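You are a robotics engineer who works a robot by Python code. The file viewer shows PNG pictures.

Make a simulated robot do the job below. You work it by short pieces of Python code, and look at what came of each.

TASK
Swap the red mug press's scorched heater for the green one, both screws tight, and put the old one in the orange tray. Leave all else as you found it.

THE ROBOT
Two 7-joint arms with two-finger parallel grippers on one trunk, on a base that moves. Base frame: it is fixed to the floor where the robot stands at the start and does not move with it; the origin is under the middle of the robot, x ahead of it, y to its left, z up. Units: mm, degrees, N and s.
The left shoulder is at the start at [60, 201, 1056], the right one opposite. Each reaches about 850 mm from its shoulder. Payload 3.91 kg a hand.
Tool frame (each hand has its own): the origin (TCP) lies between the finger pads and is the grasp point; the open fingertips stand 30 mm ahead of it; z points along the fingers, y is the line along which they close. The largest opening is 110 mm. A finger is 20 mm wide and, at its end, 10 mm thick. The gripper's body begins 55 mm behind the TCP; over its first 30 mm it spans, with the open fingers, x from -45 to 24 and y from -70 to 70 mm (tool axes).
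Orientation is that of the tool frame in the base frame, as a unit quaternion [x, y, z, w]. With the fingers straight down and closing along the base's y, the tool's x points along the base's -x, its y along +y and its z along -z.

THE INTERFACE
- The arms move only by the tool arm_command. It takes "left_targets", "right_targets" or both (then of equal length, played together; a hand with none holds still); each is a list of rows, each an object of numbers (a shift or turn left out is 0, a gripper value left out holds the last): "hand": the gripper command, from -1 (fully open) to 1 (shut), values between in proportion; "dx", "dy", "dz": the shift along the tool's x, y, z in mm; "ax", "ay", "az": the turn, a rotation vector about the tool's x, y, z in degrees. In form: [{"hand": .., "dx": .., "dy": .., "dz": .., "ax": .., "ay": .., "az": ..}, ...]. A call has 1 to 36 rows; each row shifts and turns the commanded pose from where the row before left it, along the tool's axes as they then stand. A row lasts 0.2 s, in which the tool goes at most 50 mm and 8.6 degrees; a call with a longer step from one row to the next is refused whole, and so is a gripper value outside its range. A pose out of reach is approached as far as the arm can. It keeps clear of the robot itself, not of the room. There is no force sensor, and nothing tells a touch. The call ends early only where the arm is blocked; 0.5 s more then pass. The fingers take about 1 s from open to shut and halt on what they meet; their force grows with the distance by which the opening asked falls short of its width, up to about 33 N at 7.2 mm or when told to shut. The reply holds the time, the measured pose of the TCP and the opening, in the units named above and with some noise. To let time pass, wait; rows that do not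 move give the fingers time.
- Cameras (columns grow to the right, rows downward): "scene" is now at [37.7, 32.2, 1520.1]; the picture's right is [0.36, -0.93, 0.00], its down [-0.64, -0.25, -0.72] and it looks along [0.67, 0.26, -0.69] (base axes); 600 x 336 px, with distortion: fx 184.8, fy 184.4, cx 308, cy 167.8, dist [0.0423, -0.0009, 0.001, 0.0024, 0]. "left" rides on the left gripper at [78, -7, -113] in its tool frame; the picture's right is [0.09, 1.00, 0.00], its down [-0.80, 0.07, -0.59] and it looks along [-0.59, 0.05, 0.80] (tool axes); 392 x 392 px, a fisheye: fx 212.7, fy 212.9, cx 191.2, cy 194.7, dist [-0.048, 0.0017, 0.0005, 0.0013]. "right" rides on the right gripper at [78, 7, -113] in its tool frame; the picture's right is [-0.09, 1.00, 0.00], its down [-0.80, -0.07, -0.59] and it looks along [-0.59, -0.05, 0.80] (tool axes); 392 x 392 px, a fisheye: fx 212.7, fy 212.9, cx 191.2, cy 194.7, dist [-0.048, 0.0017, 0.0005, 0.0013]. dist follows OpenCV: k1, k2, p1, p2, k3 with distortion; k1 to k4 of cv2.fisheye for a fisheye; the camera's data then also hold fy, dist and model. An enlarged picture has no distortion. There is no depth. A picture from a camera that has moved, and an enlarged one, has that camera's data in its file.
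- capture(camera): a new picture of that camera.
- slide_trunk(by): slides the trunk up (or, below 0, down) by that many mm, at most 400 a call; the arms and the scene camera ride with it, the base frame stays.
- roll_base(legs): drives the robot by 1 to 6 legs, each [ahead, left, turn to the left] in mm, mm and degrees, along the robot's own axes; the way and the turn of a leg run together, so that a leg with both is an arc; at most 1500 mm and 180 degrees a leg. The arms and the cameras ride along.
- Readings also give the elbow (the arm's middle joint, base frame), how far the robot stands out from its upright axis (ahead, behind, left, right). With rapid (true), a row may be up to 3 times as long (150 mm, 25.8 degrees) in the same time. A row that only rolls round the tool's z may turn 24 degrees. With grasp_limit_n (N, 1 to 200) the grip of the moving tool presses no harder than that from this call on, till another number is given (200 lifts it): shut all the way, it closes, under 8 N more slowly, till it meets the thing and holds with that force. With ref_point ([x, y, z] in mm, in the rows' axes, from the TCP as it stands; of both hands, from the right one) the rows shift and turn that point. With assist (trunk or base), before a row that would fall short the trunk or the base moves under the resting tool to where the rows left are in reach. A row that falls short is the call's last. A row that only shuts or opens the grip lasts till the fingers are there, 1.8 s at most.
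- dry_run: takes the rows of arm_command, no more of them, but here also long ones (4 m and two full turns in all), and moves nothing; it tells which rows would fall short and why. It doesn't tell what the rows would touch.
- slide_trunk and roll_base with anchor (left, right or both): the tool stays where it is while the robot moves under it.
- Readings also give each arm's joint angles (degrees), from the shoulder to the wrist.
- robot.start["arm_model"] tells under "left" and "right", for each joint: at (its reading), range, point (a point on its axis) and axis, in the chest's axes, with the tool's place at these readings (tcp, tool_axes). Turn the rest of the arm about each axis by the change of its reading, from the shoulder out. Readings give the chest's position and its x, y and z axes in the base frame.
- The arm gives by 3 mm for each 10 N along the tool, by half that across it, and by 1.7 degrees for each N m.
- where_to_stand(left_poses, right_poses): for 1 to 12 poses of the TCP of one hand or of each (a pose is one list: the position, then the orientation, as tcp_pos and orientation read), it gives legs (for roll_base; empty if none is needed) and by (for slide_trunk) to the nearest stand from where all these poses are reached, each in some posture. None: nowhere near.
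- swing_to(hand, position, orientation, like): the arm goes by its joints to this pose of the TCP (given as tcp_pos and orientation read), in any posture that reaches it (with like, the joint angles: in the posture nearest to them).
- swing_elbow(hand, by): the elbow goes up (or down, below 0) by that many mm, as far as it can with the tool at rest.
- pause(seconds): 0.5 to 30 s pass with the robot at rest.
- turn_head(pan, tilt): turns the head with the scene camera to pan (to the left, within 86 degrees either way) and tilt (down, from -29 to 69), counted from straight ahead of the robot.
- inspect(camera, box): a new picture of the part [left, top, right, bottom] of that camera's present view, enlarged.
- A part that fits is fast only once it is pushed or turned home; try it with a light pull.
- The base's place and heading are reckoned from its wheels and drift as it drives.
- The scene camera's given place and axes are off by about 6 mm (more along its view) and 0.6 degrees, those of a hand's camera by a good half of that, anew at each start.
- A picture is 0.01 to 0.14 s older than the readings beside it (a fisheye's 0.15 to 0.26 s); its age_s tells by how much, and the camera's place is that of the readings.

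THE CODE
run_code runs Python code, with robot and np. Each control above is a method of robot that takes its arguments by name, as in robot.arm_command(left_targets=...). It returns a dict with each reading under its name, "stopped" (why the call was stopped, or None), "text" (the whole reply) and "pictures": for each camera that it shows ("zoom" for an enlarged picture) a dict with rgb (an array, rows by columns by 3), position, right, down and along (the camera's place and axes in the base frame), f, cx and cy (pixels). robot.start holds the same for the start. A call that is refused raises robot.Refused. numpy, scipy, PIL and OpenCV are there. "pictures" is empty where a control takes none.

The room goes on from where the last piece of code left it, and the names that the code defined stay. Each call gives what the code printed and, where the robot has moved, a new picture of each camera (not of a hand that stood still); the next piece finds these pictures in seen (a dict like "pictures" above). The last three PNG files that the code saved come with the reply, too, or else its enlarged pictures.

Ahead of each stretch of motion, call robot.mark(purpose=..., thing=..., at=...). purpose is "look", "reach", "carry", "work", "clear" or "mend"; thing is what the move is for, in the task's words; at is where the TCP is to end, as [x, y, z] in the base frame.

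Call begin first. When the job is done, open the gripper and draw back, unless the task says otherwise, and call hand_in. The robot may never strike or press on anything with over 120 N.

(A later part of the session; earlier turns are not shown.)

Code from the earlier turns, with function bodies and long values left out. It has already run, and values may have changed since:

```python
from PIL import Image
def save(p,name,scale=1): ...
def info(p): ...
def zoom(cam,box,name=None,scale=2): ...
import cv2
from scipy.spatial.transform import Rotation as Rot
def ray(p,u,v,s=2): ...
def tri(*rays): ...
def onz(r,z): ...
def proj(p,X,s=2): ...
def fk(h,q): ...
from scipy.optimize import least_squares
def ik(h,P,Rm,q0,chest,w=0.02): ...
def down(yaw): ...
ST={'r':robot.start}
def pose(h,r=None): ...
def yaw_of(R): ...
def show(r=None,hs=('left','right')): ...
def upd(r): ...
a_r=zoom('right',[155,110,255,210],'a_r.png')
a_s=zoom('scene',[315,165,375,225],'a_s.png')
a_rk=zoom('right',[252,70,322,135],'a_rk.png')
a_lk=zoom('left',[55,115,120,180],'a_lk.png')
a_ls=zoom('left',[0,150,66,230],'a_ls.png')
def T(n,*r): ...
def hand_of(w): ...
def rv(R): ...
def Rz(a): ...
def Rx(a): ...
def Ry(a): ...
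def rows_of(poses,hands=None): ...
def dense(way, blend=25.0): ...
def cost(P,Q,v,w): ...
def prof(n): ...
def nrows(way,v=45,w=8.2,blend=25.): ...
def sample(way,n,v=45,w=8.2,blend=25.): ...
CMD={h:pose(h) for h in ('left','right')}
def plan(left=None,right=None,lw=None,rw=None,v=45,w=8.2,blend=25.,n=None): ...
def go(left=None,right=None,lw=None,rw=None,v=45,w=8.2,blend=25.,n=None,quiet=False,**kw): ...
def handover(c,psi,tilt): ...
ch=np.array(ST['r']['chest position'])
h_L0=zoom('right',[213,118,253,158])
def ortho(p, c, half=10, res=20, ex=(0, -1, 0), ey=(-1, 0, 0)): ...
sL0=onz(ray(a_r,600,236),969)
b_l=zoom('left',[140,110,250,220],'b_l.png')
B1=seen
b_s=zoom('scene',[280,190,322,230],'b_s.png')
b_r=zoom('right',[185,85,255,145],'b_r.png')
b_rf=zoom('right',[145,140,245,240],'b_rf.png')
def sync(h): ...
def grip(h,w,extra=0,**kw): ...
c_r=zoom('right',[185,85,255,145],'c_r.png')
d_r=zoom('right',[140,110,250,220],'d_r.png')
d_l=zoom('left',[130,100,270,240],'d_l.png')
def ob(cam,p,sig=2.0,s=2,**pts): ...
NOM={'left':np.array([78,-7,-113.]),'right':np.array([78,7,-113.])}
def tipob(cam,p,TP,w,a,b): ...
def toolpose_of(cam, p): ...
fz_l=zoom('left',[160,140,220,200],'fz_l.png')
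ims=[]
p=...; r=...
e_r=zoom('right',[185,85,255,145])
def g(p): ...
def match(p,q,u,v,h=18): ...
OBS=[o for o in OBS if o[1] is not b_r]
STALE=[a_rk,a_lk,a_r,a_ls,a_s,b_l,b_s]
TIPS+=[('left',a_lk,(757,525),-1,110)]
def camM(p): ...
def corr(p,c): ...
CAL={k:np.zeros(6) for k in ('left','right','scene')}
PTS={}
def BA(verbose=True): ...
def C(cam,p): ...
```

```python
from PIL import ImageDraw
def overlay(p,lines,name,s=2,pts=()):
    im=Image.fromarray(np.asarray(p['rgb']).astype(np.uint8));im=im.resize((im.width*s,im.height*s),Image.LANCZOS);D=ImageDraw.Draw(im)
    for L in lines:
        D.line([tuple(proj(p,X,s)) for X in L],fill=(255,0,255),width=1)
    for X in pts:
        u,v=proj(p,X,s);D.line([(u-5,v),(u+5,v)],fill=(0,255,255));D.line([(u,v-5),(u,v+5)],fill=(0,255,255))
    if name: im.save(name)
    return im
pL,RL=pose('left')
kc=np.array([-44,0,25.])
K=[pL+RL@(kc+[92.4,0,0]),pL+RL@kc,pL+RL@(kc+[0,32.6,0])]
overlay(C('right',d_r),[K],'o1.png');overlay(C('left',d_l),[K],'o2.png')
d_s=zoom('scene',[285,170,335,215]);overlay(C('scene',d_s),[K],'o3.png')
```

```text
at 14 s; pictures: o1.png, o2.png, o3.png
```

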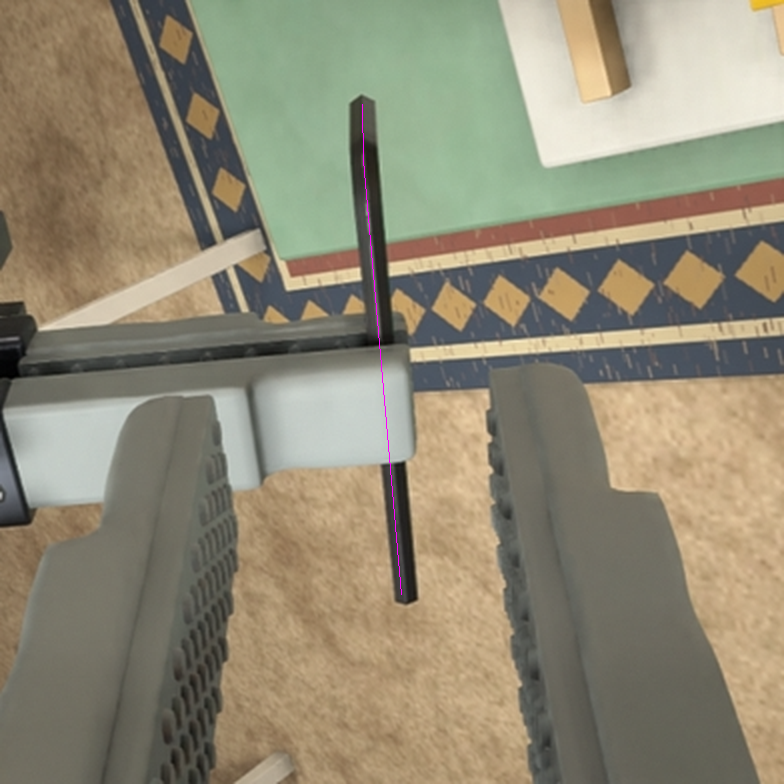

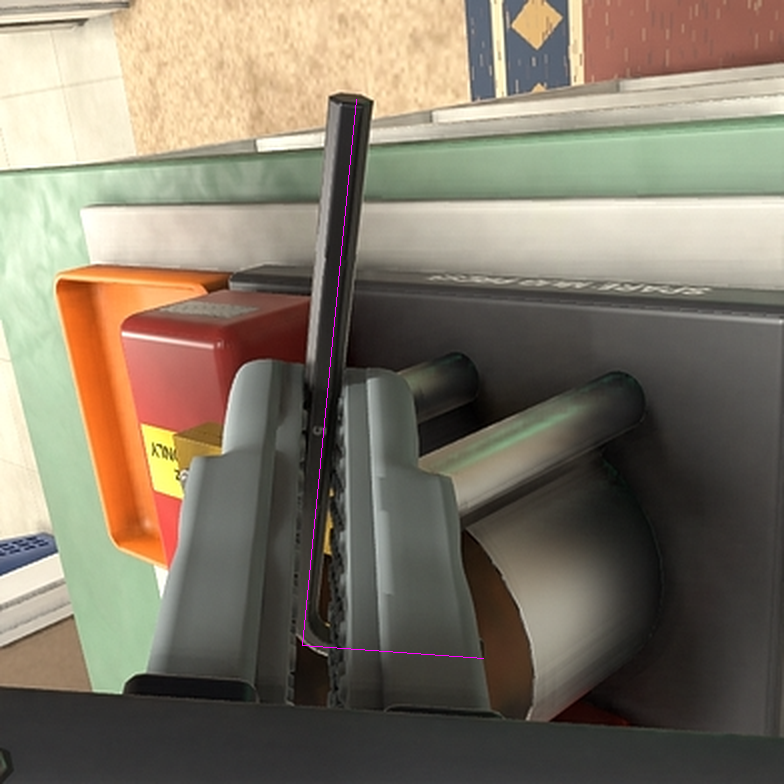

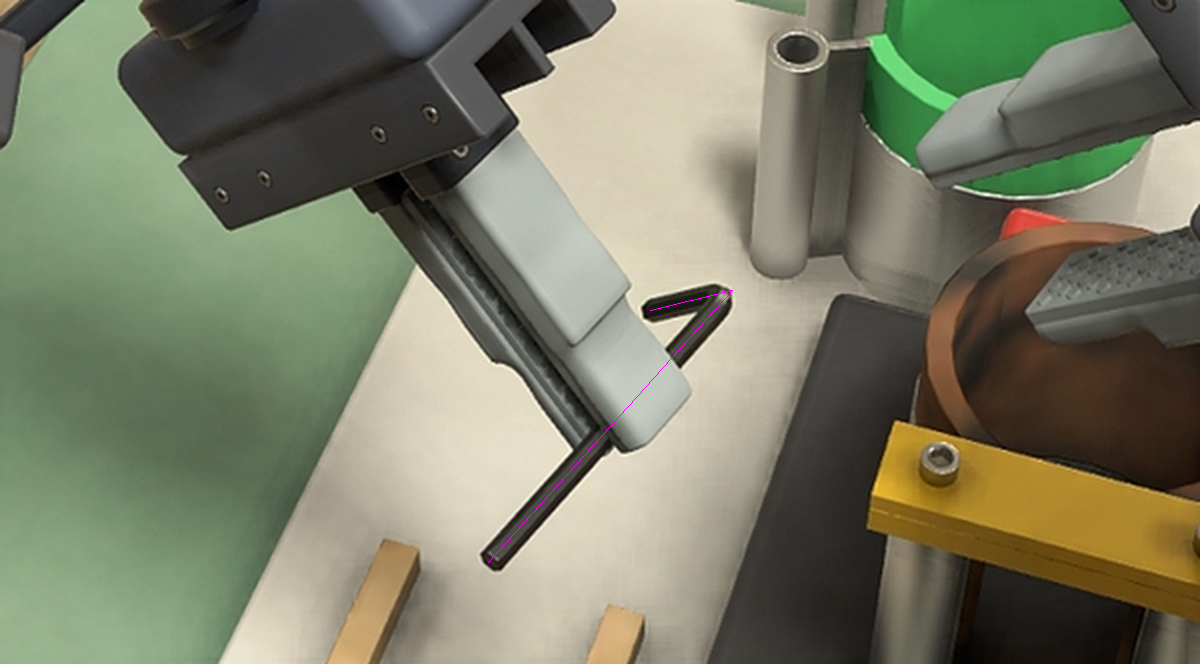

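```python
def go(left=None,right=None,lw=None,rw=None,v=45,w=8.2,blend=25.,n=None,quiet=False,settle=0,**kw):
    out,end=plan(left,right,lw,rw,v,w,blend,n)
    for k in out: out[k]=out[k]+[{'dx':0.0}]*settle
    N=len(next(iter(out.values())))
    for i in range(0,N,36):
        r=upd(robot.arm_command(**{k:x[i:i+36] for k,x in out.items()},**kw))
        if r['stopped']: print('STOPPED',r['stopped']); break
    for h in end:
        CMD[h]=end[h] if not r['stopped'] else pose(h)
        if not quiet:
            p,R=pose(h); print(h,'rows',N,'at',p,'err',p-end[h][0],'rot err',rv(R@end[h][1].T),'w',r[h+'_grip_width'],'q',r[h+'_joint angles'])
    return r
cW=pL+RL@[-44,0,25.2];e_l,e_s=RL[:,0],RL[:,1]
RRg=np.c_[-e_l,np.cross(e_s,-e_l),e_s];pRg=cW+5*e_l-16*e_s
sync('right')
out,_=plan(right=[(pRg,RRg)],rw=22,v=30);d=robot.dry_run(**out);print(d['text'])
if 'every row' in d['text']:
    robot.mark(purpose='reach',thing='hex key',at=pRg.tolist())
    go(right=[(pRg,RRg)],rw=22,v=30,settle=2)
    show()
    f_r=zoom('right',[150,120,240,210],'f_r.png');f_s=zoom('scene',[285,165,335,210],'f_s.png')
    pR,RR=pose('right');pL,RL=pose('left');print('corner in right tool',RR.T@(pL+RL@[-44,0,25.2]-pR))
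```

```text
every row is in reach
right rows 7 at [ 561.3  373.4 1037.7] err [-1.03 -1.03 -1.73] rot err [-0.16  0.28  0.09] w 22.0 q [-18.1, 36.1, 21.3, 102.0, 1.0, 23.4, -134.1]
t 15.0 stopped None chest [132.0, 245.0, 1056.4]
left [ 532.1  413.  1045.1] z [-0.1883, -0.7033, -0.6855] yaw -14.93 w 4.6 q [18.9, 20.9, 12.2, 100.7, 20.0, 74.9, -27.4]
right [ 561.3  373.4 1037.7] z [0.1712, 0.6608, -0.7308] yaw 165.16 w 22.0 q [-18.1, 36.1, 21.3, 102.0, 1.0, 23.4, -134.1]
corner in right tool [ 5.64 -2.3  15.69]
at 15 s; pictures: scene, right, f_r.png, f_s.png
```

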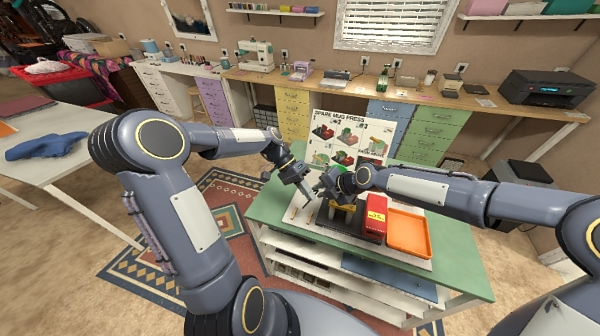

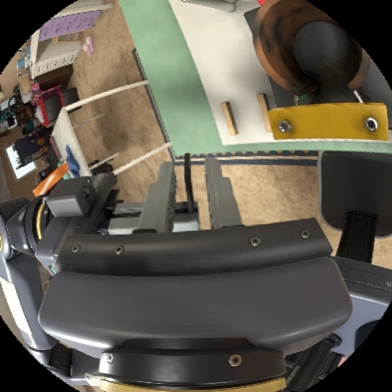

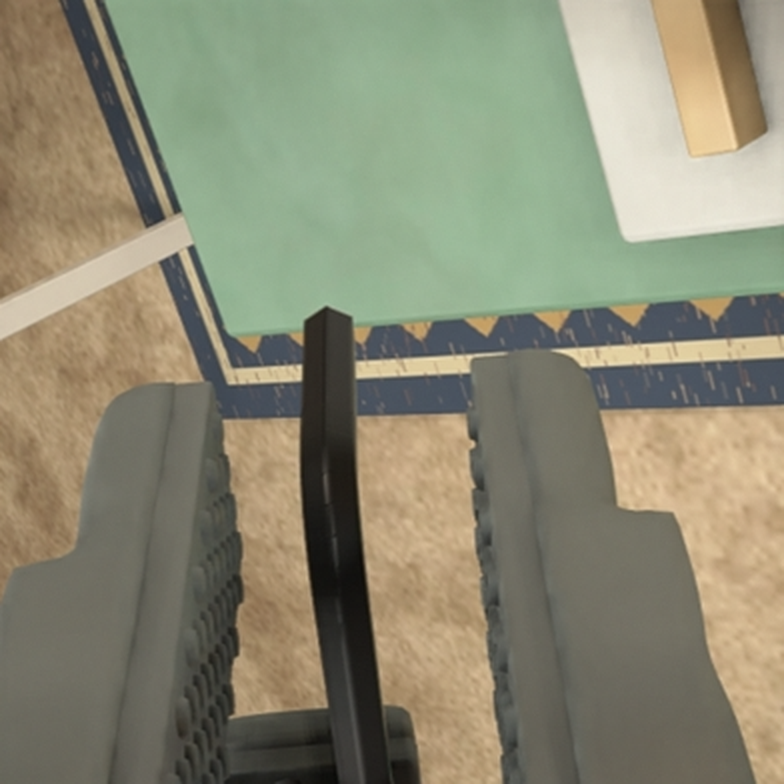

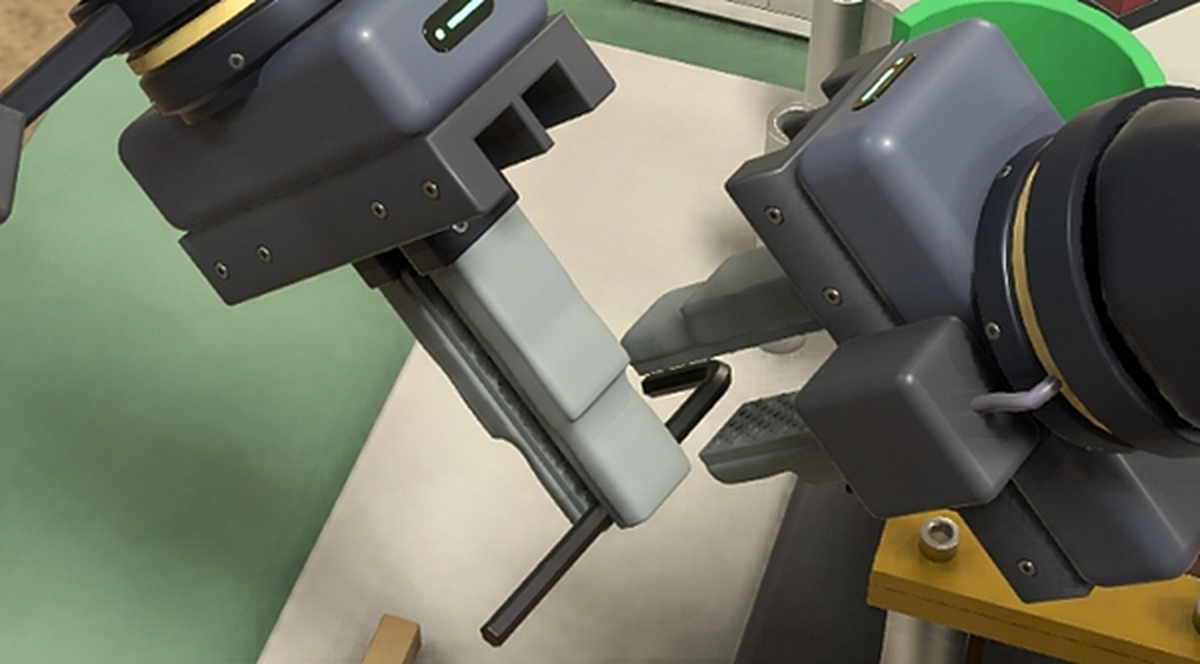

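```python
def toolray(cam,p,u,v,s=2):
    P_,R_=toolpose_of(cam,p);o,d=ray(C(cam,p),u,v,s);return R_.T@(o-P_),R_.T@d
def at(r,ax,val): o,d=r;return o+d*(val-o[ax])/d[ax]
print(at(toolray('right',f_r,327,306),2,48.3),at(toolray('right',f_r,345,650),2,13),at(toolray('right',f_r,206,382),2,30),at(toolray('right',f_r,472,357),2,30))
robot.mark(purpose='reach',thing='hex key',at=pRg.tolist())
r=upd(robot.arm_command(right_targets=[{'dy':-1.3,'hand':hand_of(12)},{'hand':1.0},{'dx':0},{'dx':0},{'dx':0}]))
show()
g_r=zoom('right',[150,120,240,210],'g_r.png')
```

```text
[ 5.89 -1.67 48.3 ] [-11.27  -1.59  13.  ] [  7.88 -12.52  30.  ] [ 8.09 11.9  30.  ]
t 16.5 stopped None chest [132.0, 245.1, 1056.4]
left [ 532.2  413.  1044.9] z [-0.1883, -0.7033, -0.6855] yaw -14.93 w 4.6 q [18.9, 20.9, 12.2, 100.7, 20.0, 74.9, -27.4]
right [ 562.3  375.1 1038.8] z [0.1713, 0.6622, -0.7295] yaw 165.17 w 4.1 q [-18.4, 36.2, 21.1, 101.7, 0.9, 23.4, -133.9]
at 17 s; pictures: scene, right, g_r.png
```

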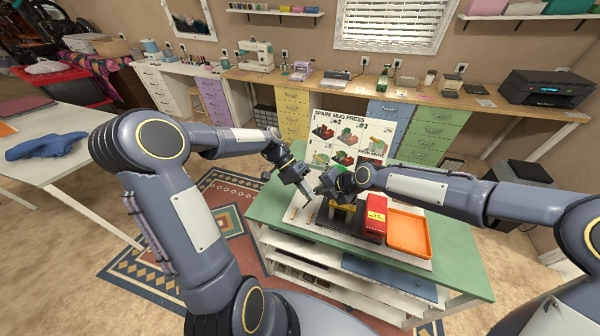

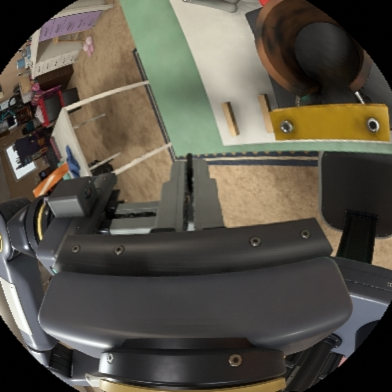

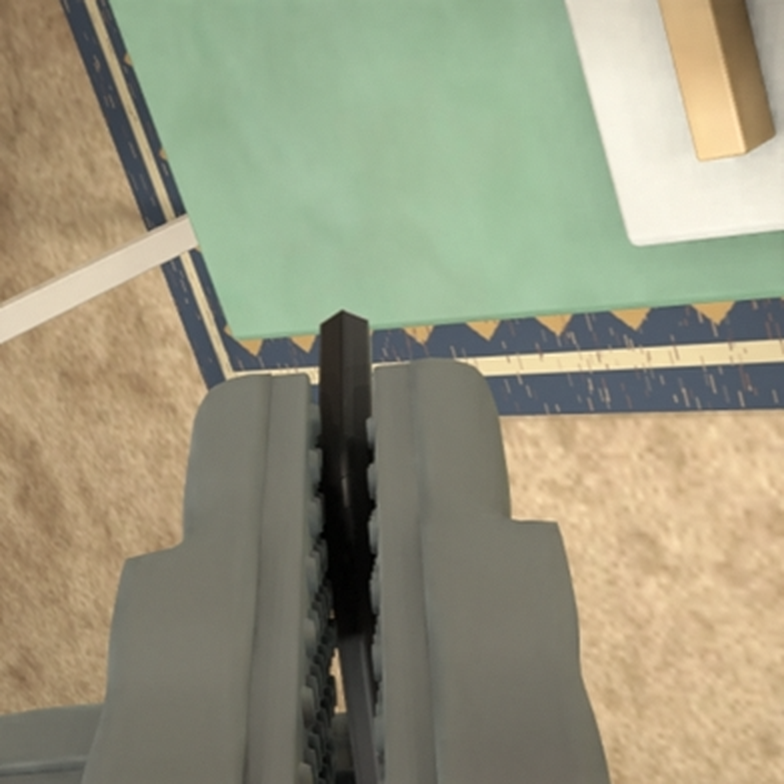

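```python
HO={'L':pose('left'),'R':pose('right')}
print('key tip',at(toolray('right',g_r,343,311),2,48.0))
sync('left');sync('right')
def look_pose(cam_pos,target,xhint):
    z=np.array(target,float)-cam_pos;z/=np.linalg.norm(z);x=np.array(xhint,float);x-=z*(x@z);x/=np.linalg.norm(x)
    R=np.c_[x,np.cross(z,x),z];return np.array(cam_pos)-R@NOM['left'],R
LST=look_pose(np.array([520,605,1085.]),[588,300,965],[-1,0,0])
print(LST[0],LST[1][:,2],np.round(ik('left',*LST,np.array(ST['r']['left_joint angles']),ch)[0]))
robot.mark(purpose='clear',thing='hex key',at=LST[0].tolist())
grip('left',26)
pL,RL=CMD['left']
go(left=[(pL-45*RL[:,2],RL),LST])
TIP=np.array([5.3,0,48.2])
def keypose(tip,yaw):
    R=down(yaw);return np.array(tip,float)-R@TIP,R
sL=PTS['sL'].copy()
hov=keypose(sL+[0,0,6],61.5)
robot.mark(purpose='carry',thing='hex key',at=hov[0].tolist())
go(right=[keypose(sL+[0,5,30],75),hov],settle=2)
show()
def zat(cam,X,half=20,name=None,s=2):
    p=robot.capture(camera=cam)['pictures'][cam];u,v=proj(C(cam,p),X,1);u,v=int(round(u)),int(round(v))
    H,W=p['rgb'].shape[:2]
    return zoom(cam,[max(u-half,0),max(v-half,0),min(u+half,W),min(v+half,H)],name,s)
i_r=zat('right',sL,22,'i_r.png');i_l=zat('left',sL+[0,0,10],22,'i_l.png')
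```

```text
key tip [ 5.34 -0.11 48.  ]
[ 619.33  519.35 1043.78] [ 0.2  -0.91 -0.36] [ 39.  29.  11.  89.  44.  79. -38.]
left grip -> 25.6 None
left rows 7 at [ 618.3  520.3 1042.6] err [-1.03  0.95 -1.18] rot err [-0.18  0.12  0.12] w 25.6 q [36.6, 31.1, 9.0, 87.8, 44.3, 79.5, -38.2]
right rows 18 at [ 589.4  335.8 1023.8] err [ 1.03 -1.54  0.39] rot err [ 0.06 -0.1   0.19] w 4.1 q [-56.2, 51.9, -29.2, 73.4, 6.9, 70.9, -29.9]
t 23.0 stopped None chest [131.6, 245.6, 1055.5]
left [ 618.2  520.2 1042.6] z [0.2032, -0.9122, -0.3559] yaw 10.96 w 25.6 q [36.6, 31.0, 9.0, 87.9, 44.2, 79.4, -38.2]
right [ 589.4  335.8 1023.8] z [0.0017, 0.001, -1.0] yaw 61.69 w 4.1 q [-56.2, 51.9, -29.2, 73.4, 6.9, 70.9, -29.9]
at 23 s; pictures: scene, right, left, i_r.png, i_l.png
```

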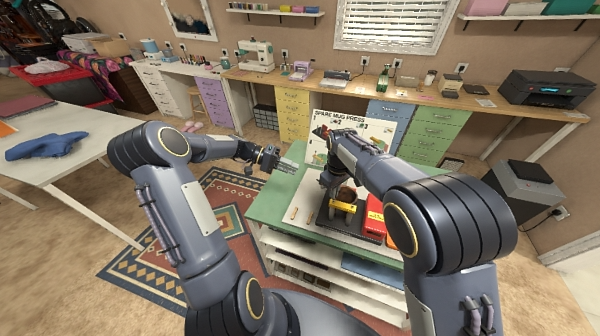

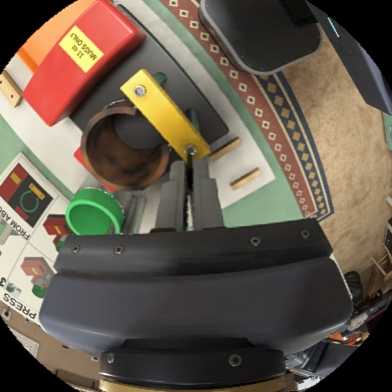

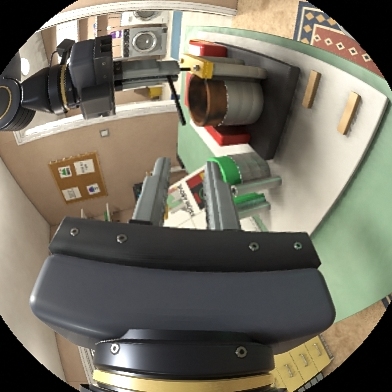

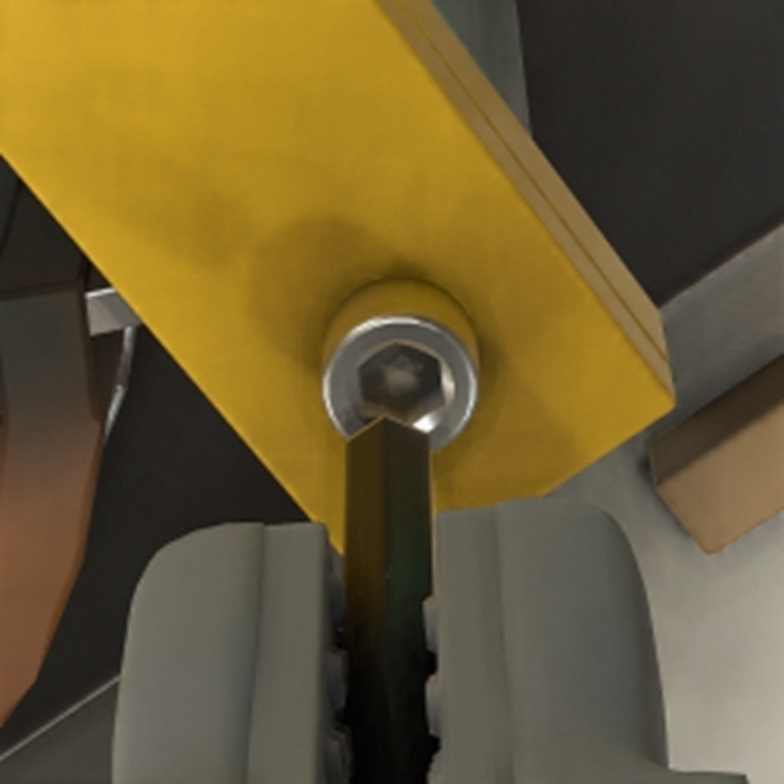

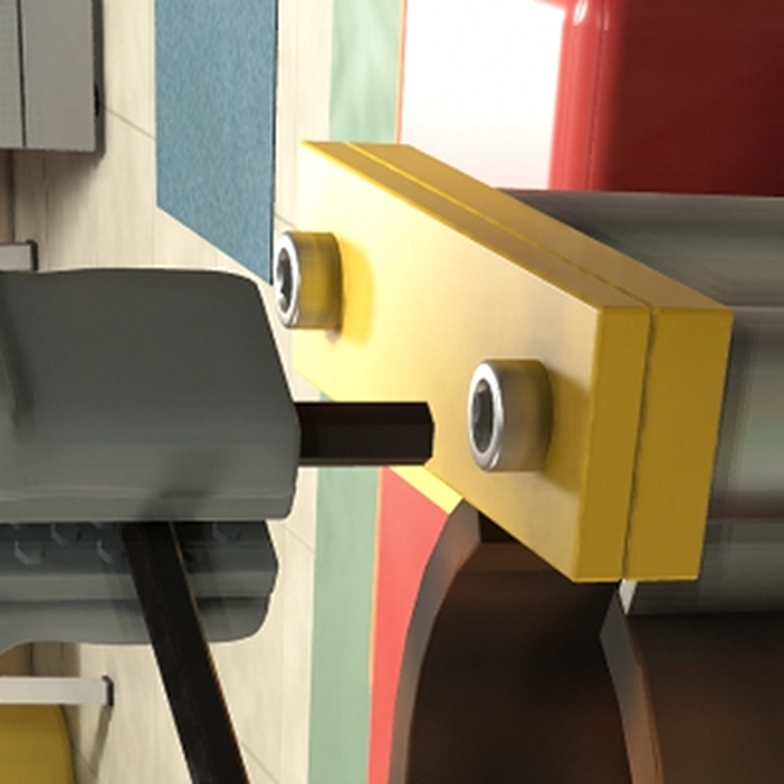

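```python
i_r=zat('right',sL,22);i_l=zat('left',sL+[0,0,10],22)
cr,cl=C('right',i_r),C('left',i_l)
S=T('screw',ray(cr,400,384),ray(cl,486,416))
Kt=T('tip',ray(cr,389.5,453),ray(cl,423,433))
pR,RR=pose('right');print('tip in tool',RR.T@(Kt-pR),'offset',S-Kt)
def circ(c,r,n=48,a0=0,R=np.eye(3)): 
    a=np.radians(a0)+np.arange(n+1)*2*np.pi/n
    return np.array(c)+np.c_[r*np.cos(a),r*np.sin(a),0*a]@R.T
def screwlines(S,ang): return [circ(S-[0,0,.5],5),circ(S,3.2),circ(S-[0,0,.6],2.95,6,ang),circ(S-[0,0,6],5)]
def keylines(Kt,RR):
    h=circ(Kt,2.887,6,0,RR);return [h]+[[x,x-18*RR[:,2]] for x in h[:6]]
def crop(im,uv,h,out=560):
    return im.crop((int(uv[0]-h),int(uv[1]-h),int(uv[0]+h),int(uv[1]+h))).resize((out,out),Image.LANCZOS)
def pair(cr,cl,lines,X,name):
    a=overlay(cr,lines,None,4);b=overlay(cl,lines,None,4)
    Image.fromarray(np.hstack([np.array(crop(a,proj(cr,X,4),280)),np.array(crop(b,proj(cl,X,4),280))])).save(name)
pair(cr,cl,screwlines(S,1.5)+keylines(Kt,RR),S,'p.png')
Image.fromarray(np.hstack([ortho(cr,S,8,35),ortho(C('right',h_L0),onz(ray(C('right',a_r),600,236),969.2),8,35)])).save('hex1.png')
```

```text
screw [585.02 332.43 968.47] [0.17, 0.17]
tip [586.31 333.09 975.61] [0.24, 0.24]
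tip in tool [ 3.93  1.49 48.18] offset [-1.29 -0.66 -7.14]
at 23 s; pictures: p.png, hex1.png
```

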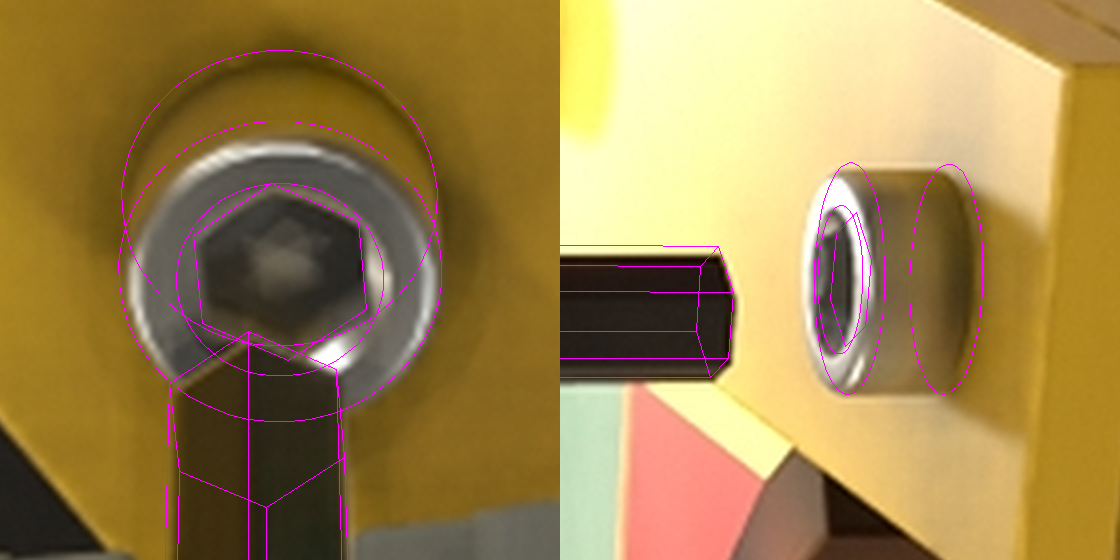

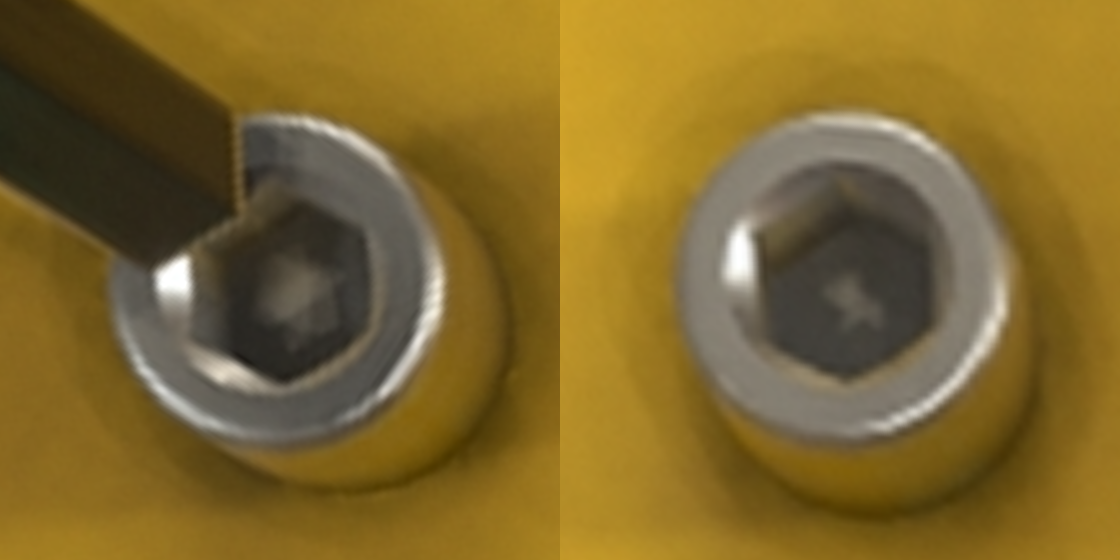

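```python
print(toolpose_of('right',i_r)[0],pR)
def rel(h,d=(0,0,0),dyaw=0,about=None,n=None,settle=2,w=None,**kw):
    p,R=CMD[h];Rn=Rz(dyaw)@R
    pn=p+np.array(d,float)
    if about is not None: pn=pn+R@about-Rn@about
    return go(**{h:[(pn,Rn)],h[0]+'w':w},n=n,settle=settle,**kw)
robot.mark(purpose='work',thing='left screw',at=(pR+[-1.3,-0.7,-10]).tolist())
rel('right',[-1.35,-0.75,-5.8],dyaw=0.5,about=TIP,n=2,settle=3)
i_r=zat('right',sL,22,'i_r.png');i_l=zat('left',sL+[0,0,10],22,'i_l.png')
```

```text
[ 587.37  335.68 1023.66] [ 589.4  335.8 1023.8]
right rows 5 at [ 586.2  335.8 1017.7] err [-0.78 -0.82  0.09] rot err [ 0.06 -0.1  -0.31] w 4.1 q [-56.2, 52.0, -29.0, 74.5, 6.9, 69.7, -29.9]
at 24 s; pictures: scene, right, i_r.png, i_l.png
```

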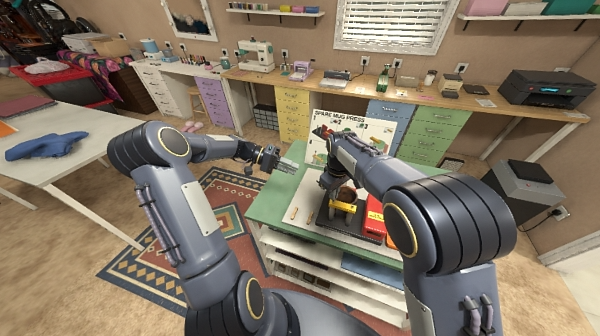

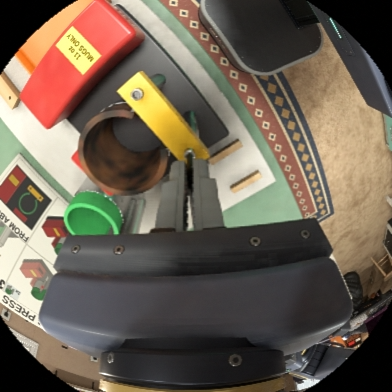

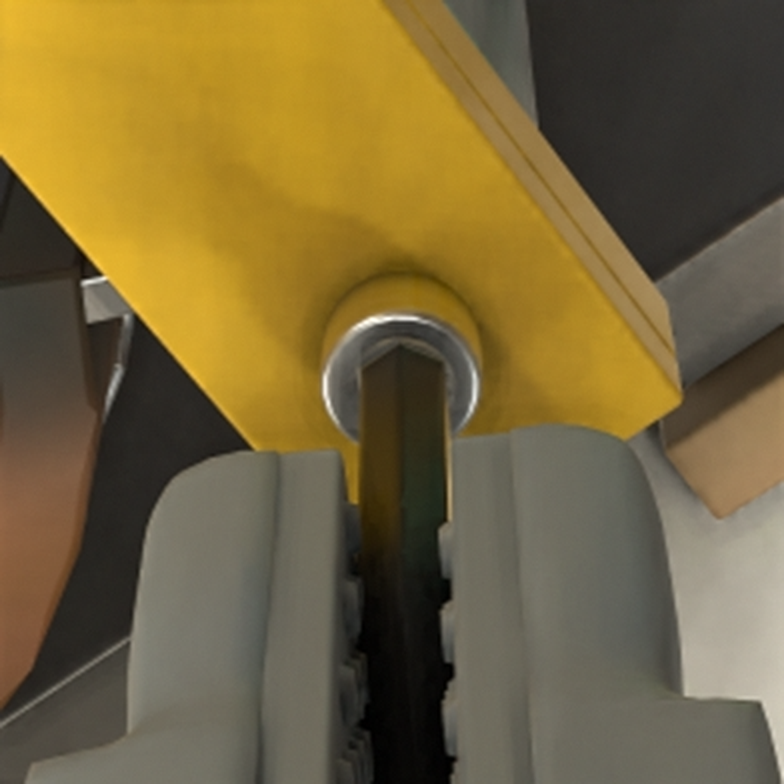

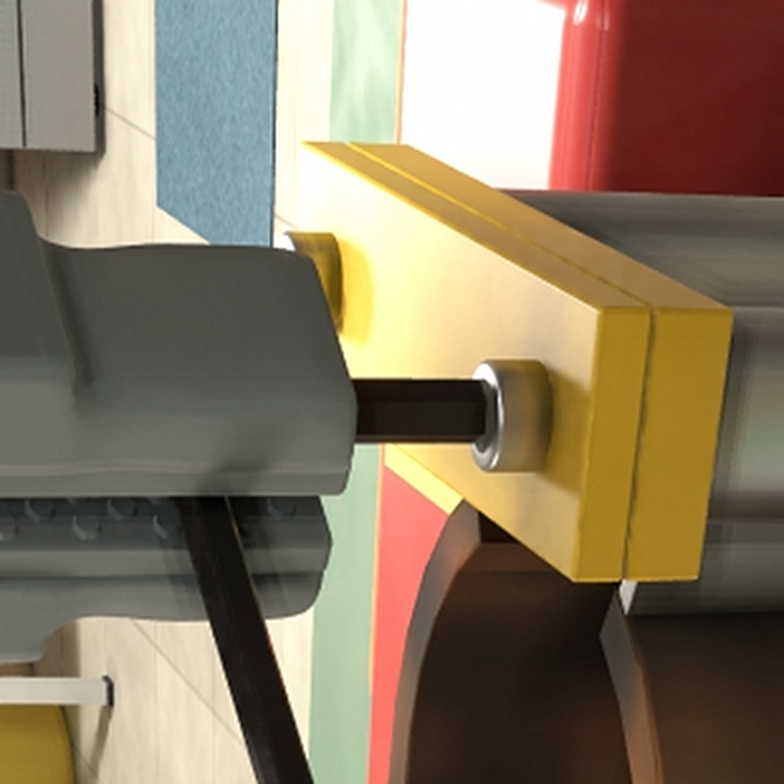

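```python
p,R=CMD['right']
go(right=[(p+[0.35,0,-0.7],R),(p+[0.35,0,-5.6],R)],n=3,settle=2,blend=0)
i_r=zat('right',sL,22,'i_r.png');i_l=zat('left',sL+[0,0,10],22,'i_l.png')
print(toolpose_of('right',i_r)[0])
```

```text
right rows 5 at [ 587.3  336.6 1014. ] err [-0.03 -0.02  1.99] rot err [ 0.06 -0.1  -0.31] w 4.1 q [-56.0, 52.4, -28.9, 74.7, 6.9, 69.1, -29.9]
[ 586.13  335.7  1013.77]
at 25 s; pictures: scene, right, i_r.png, i_l.png
```

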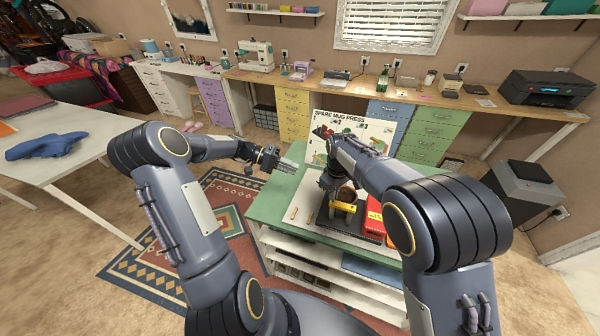

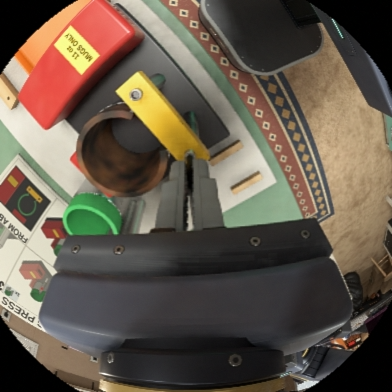

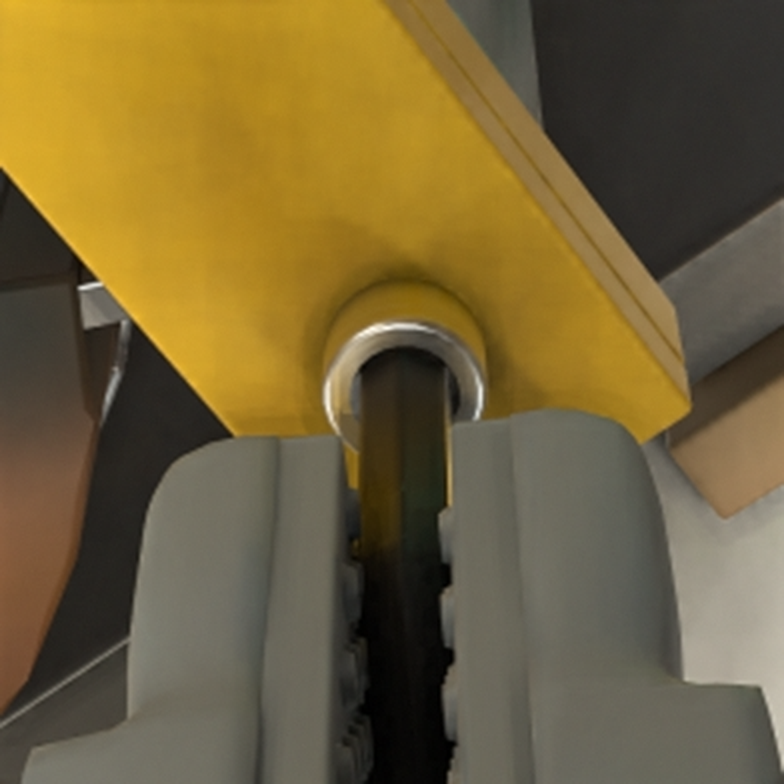

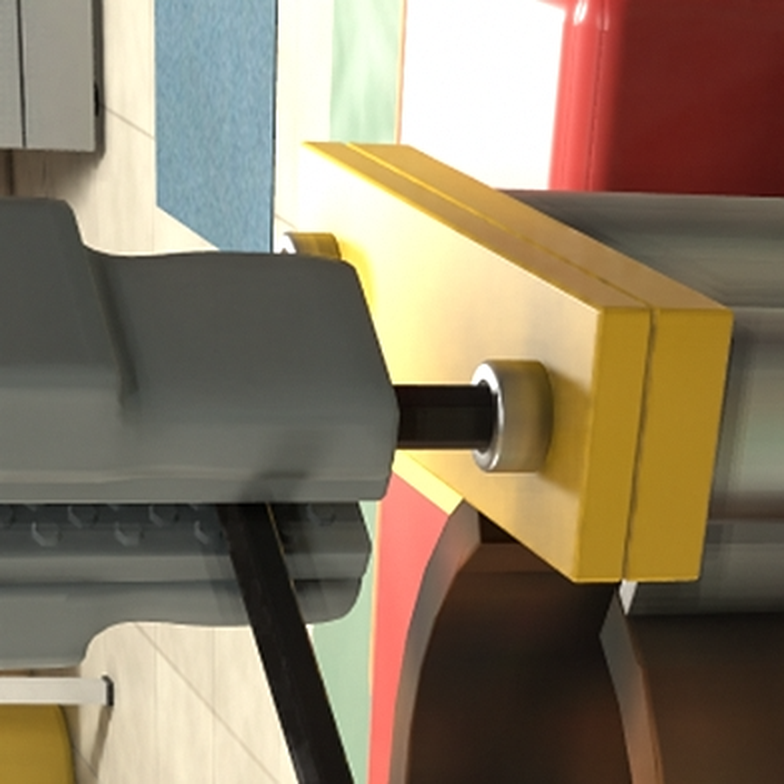

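```python
def cpose(h):
    p=robot.capture(camera=h)['pictures'][h];P_,R_=toolpose_of(h,p);U,_,Vt=np.linalg.svd(R_);return P_,U@Vt
def turn(h,ang,about=None,step=8,dz=0,settle=1,w=None,quiet=False,**kw):
    n=int(np.ceil(abs(ang)/step));p,R=CMD[h];about=np.zeros(3) if about is None else np.array(about,float)
    c=p+R@about;ps=[(p,R)]
    for i in range(1,n+1):
        Rn=Rz(ang*i/n)@R;ps.append((c+[0,0,dz*i/n]-Rn@about,Rn))
    rows=rows_of(ps,None if w is None else [hand_of(w)]+[None]*(n-1))+[{'dx':0.}]*settle
    r=upd(robot.arm_command(**{h+'_targets':rows},**kw));CMD[h]=ps[-1]
    P_,R_=cpose(h)
    if not quiet: print(h,'cmd yaw %.1f lag %.2f'%(yaw_of(CMD[h][1]),rv(CMD[h][1]@R_.T)[2]),'tilt',rv(R_@CMD[h][1].T)[:2],'perr',P_-CMD[h][0],'w',r[h+'_grip_width'],'j7',r[h+'_joint angles'][6],r['stopped'])
    return r
robot.mark(purpose='work',thing='left screw',at=CMD['right'][0].tolist())
turn('right',8,TIP,dz=0.7)
turn('right',8,TIP)
i_r=zat('right',sL,22,'i_r.png');i_l=zat('left',sL+[0,0,10],22,'i_l.png')
```

```text
right cmd yaw 70.0 lag 0.18 tilt [ 0.39 -0.02] perr [ 0.35 -1.65  0.98] w 4.1 j7 -37.0 None
right cmd yaw 78.0 lag 0.06 tilt [ 0.18 -0.04] perr [ 1.16 -0.65  0.64] w 4.1 j7 -44.8 None
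at 26 s; pictures: scene, right, i_r.png, i_l.png
```

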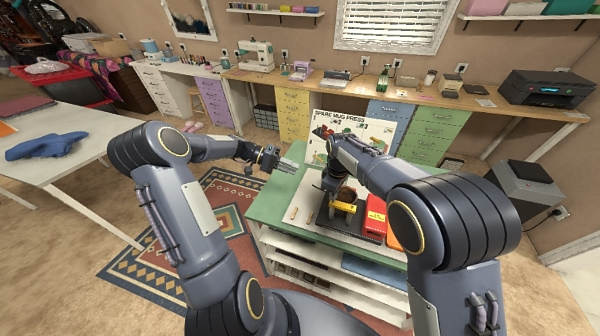

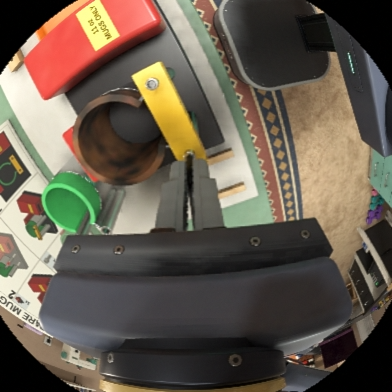

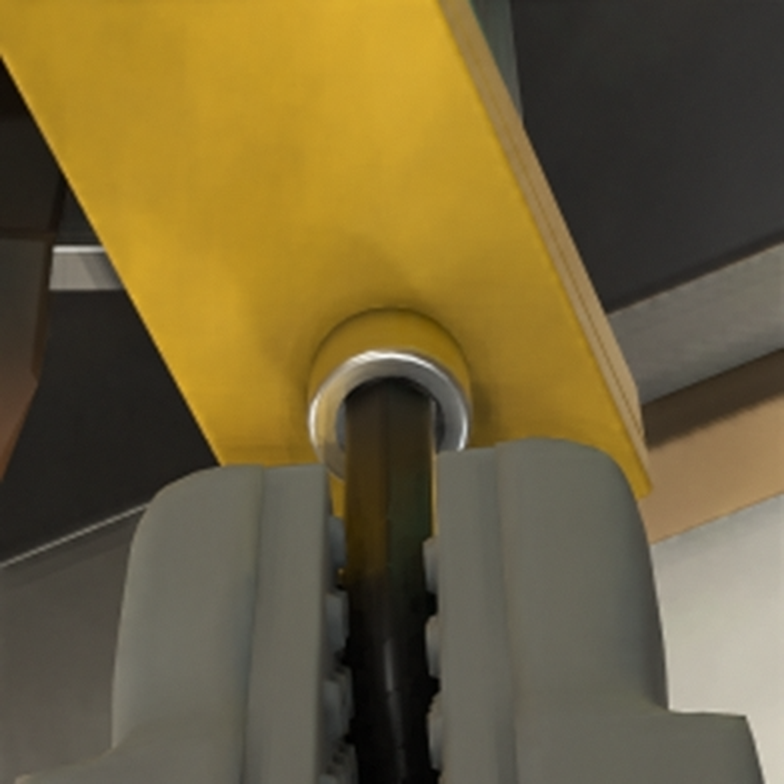

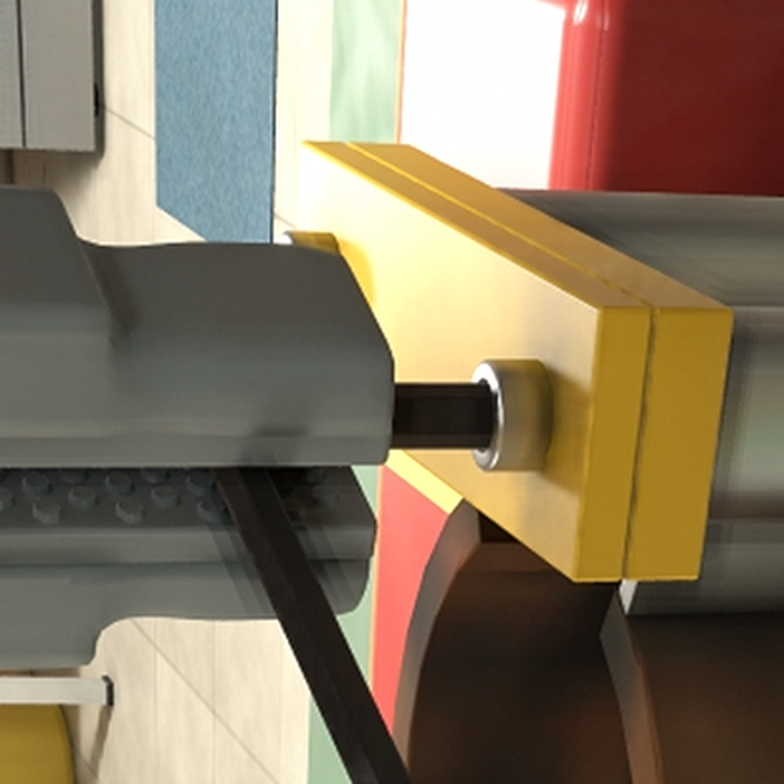

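```python
turn('right',16,TIP)
r=turn('right',24,TIP)
i_r=zat('right',sL,22,'i_r.png');i_l=zat('left',sL+[0,0,10],22,'i_l.png')
```

```text
right cmd yaw 94.0 lag -0.21 tilt [ 0.02 -0.35] perr [ 0.87 -2.37  1.33] w 4.1 j7 -58.4 None
right cmd yaw 118.0 lag -0.03 tilt [ 0.1  -0.19] perr [ 2.26 -2.78  2.11] w 4.1 j7 -78.9 None
at 28 s; pictures: scene, right, i_r.png, i_l.png
```

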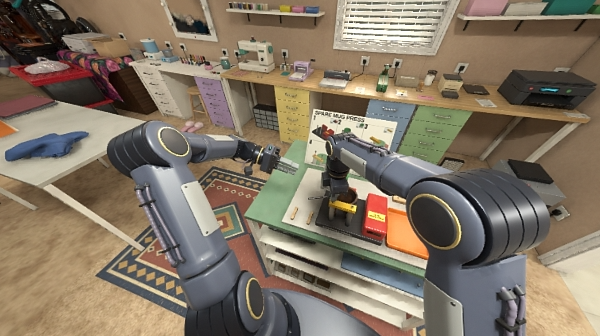

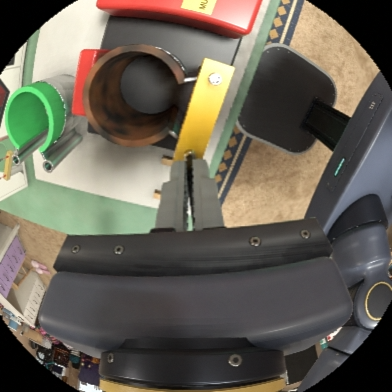

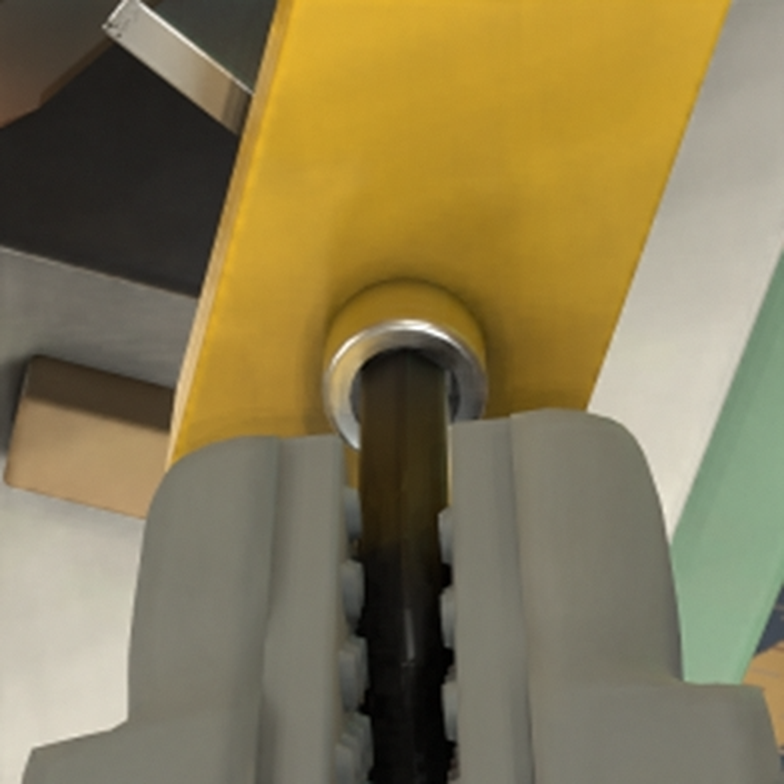

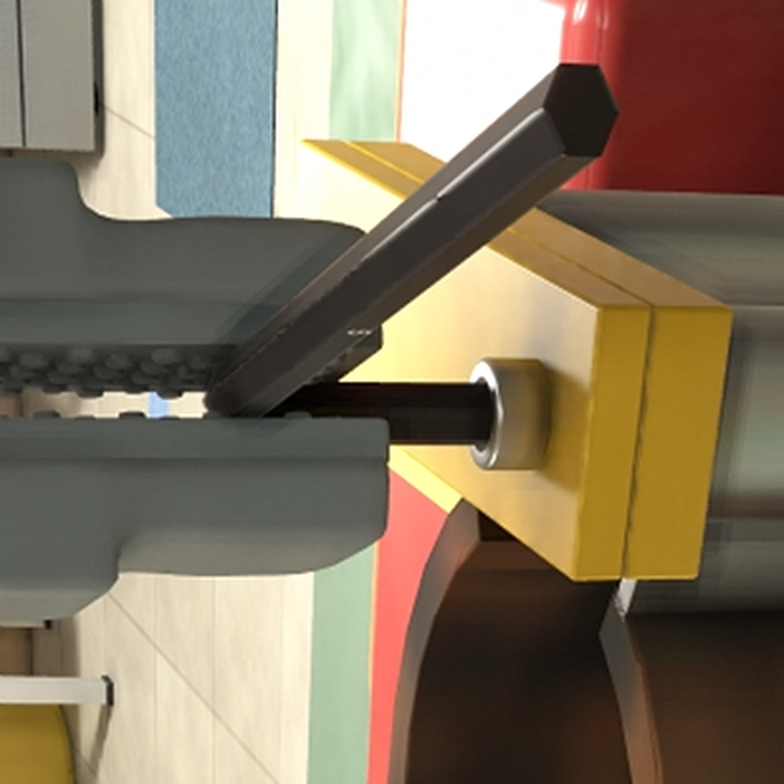

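```python
show()
P_,R_=cpose('right');print(P_,P_+R_@TIP,CMD['right'][0]+CMD['right'][1]@TIP)
cr,cl=C('right',i_r),C('left',i_l)
print(onz(ray(cr,405,393),968.6),cl['position'],onz(ray(cl,484,413),968.6))
q=ST['r']['right_joint angles'];p,R,_=fk('right',q);print(np.array(ST['r']['chest position'])+np.array(ST['r']['chest axes']).T@p)
print(ST['r']['text'])
for i in range(3):
    r=robot.capture(camera='right');print(r['pictures']['right']['position'],r['text'])
j_r=zoom('right',[160,45,250,175],'j_r.png')
overlay(C('right',j_r),[],'j_r.png',2,[PTS[k] for k in ('sL','sR','BfL','BnL','BfR','BnR','RfL','RfR','RnR')])
```

```text
t 27.9 stopped None chest [131.4, 245.5, 1055.5]
left [ 618.1  520.2 1042.6] z [0.2032, -0.9122, -0.3559] yaw 10.96 w 25.6 q [36.6, 31.1, 9.0, 87.8, 44.2, 79.4, -38.2]
right [ 583.8  335.7 1013.7] z [0.0021, 0.0034, -1.0] yaw 117.99 w 4.1 q [-49.0, 49.6, -15.7, 75.5, -3.8, 68.6, -78.9]
[ 584.61  333.83 1014.82] [587.26 329.24 966.62] [584.84 331.94 964.51]
[585.78 332.13 968.6 ] [ 514.83  605.23 1080.27] [584.94 331.97 968.6 ]
[ 592.08  334.97 1007.05]
time: 27.9
left_tcp_pos: [618.1, 520.2, 1042.6]
left_orientation: [-0.058, 0.821, -0.561, 0.084]
left_grip_width: 25.6
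left_joint angles: [36.6, 31.1, 9.0, 87.8, 44.2, 79.4, -38.2]
left_elbow: [341.3, 643.7, 1292.3]
right_tcp_pos: [583.8, 335.7, 1013.7]
right_orientation: [0.857, -0.515, 0.0, -0.002]
right_grip_width: 4.1
right_joint angles: [-49.0, 49.6, -15.7, 75.5, -3.8, 68.6, -78.9]
right_elbow: [367.7, 148.0, 1330.4]
right joints allow a turn about the tool's z of: [290.0, -110.0]
trunk travel left (down, up): [-500.0, 90.0]
robot x, y, heading: [140.3, 242.9, -0.2]
stands out: [511.0, 289.0, 517.0, 297.0]
chest position: [131.4, 245.5, 1055.5]
chest axes: [[1.0, -0.0009, 0.0082], [0.0009, 1.0, -0.0013], [-0.0082, 0.0014, 1.0]]
head pan, tilt: [21.2, 44.3]
[ 614.7  261.5 1127.8] taken
[ 614.7  261.5 1127.8] taken
[ 614.7  261.5 1127.8] taken
at 28 s; pictures: j_r.png
```

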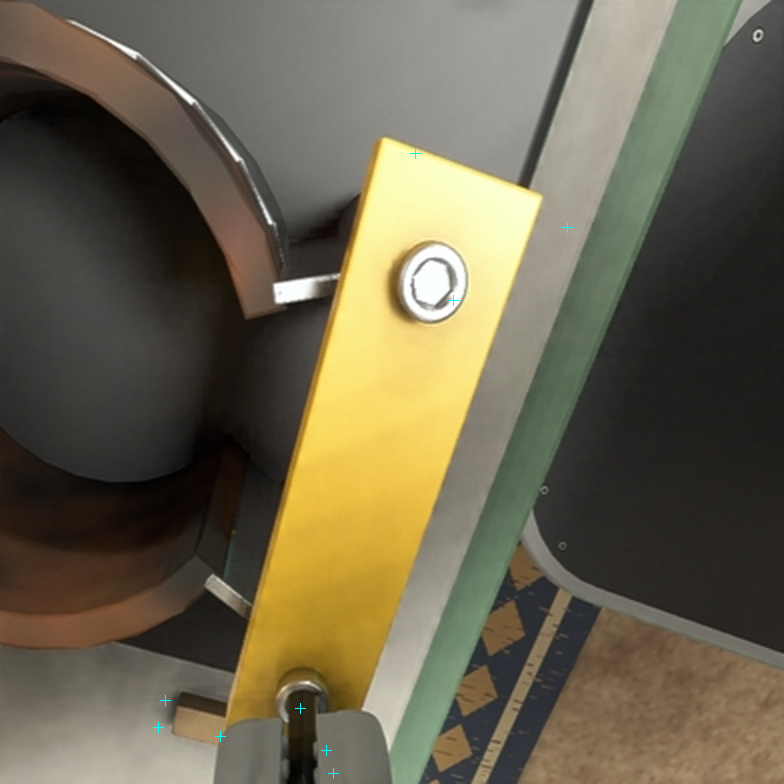

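```python
print(i_r['position'],j_r['position'])
upd(robot.pause(seconds=0.5));show()
P_,R_=cpose('right');print(P_,P_+R_@TIP,yaw_of(R_))
j_r=zoom('right',[160,45,250,175])
overlay(C('right',j_r),[],'j_r.png',2,[PTS[k] for k in ('sL','sR','BfL','BnL','BfR','BnR','RfL','RfR','RnR')])
i_l=zat('left',sL+[0,0,10],22,'i_l.png')
```

```text
[ 614.7  261.5 1127.8] [ 614.7  261.5 1127.8]
t 28.4 stopped None chest [131.4, 245.4, 1055.5]
left [ 618.1  520.1 1042.6] z [0.2032, -0.9122, -0.3559] yaw 10.96 w 25.6 q [36.6, 31.1, 9.0, 87.8, 44.2, 79.4, -38.2]
right [ 583.8  335.6 1013.7] z [0.0003, 0.0045, -1.0] yaw 117.90 w 4.1 q [-49.0, 49.6, -15.7, 75.5, -3.7, 68.6, -78.8]
[ 584.68  333.76 1014.89] [587.29 329.18 966.68] 117.90772070690022
at 28 s; pictures: scene, j_r.png, i_l.png
```

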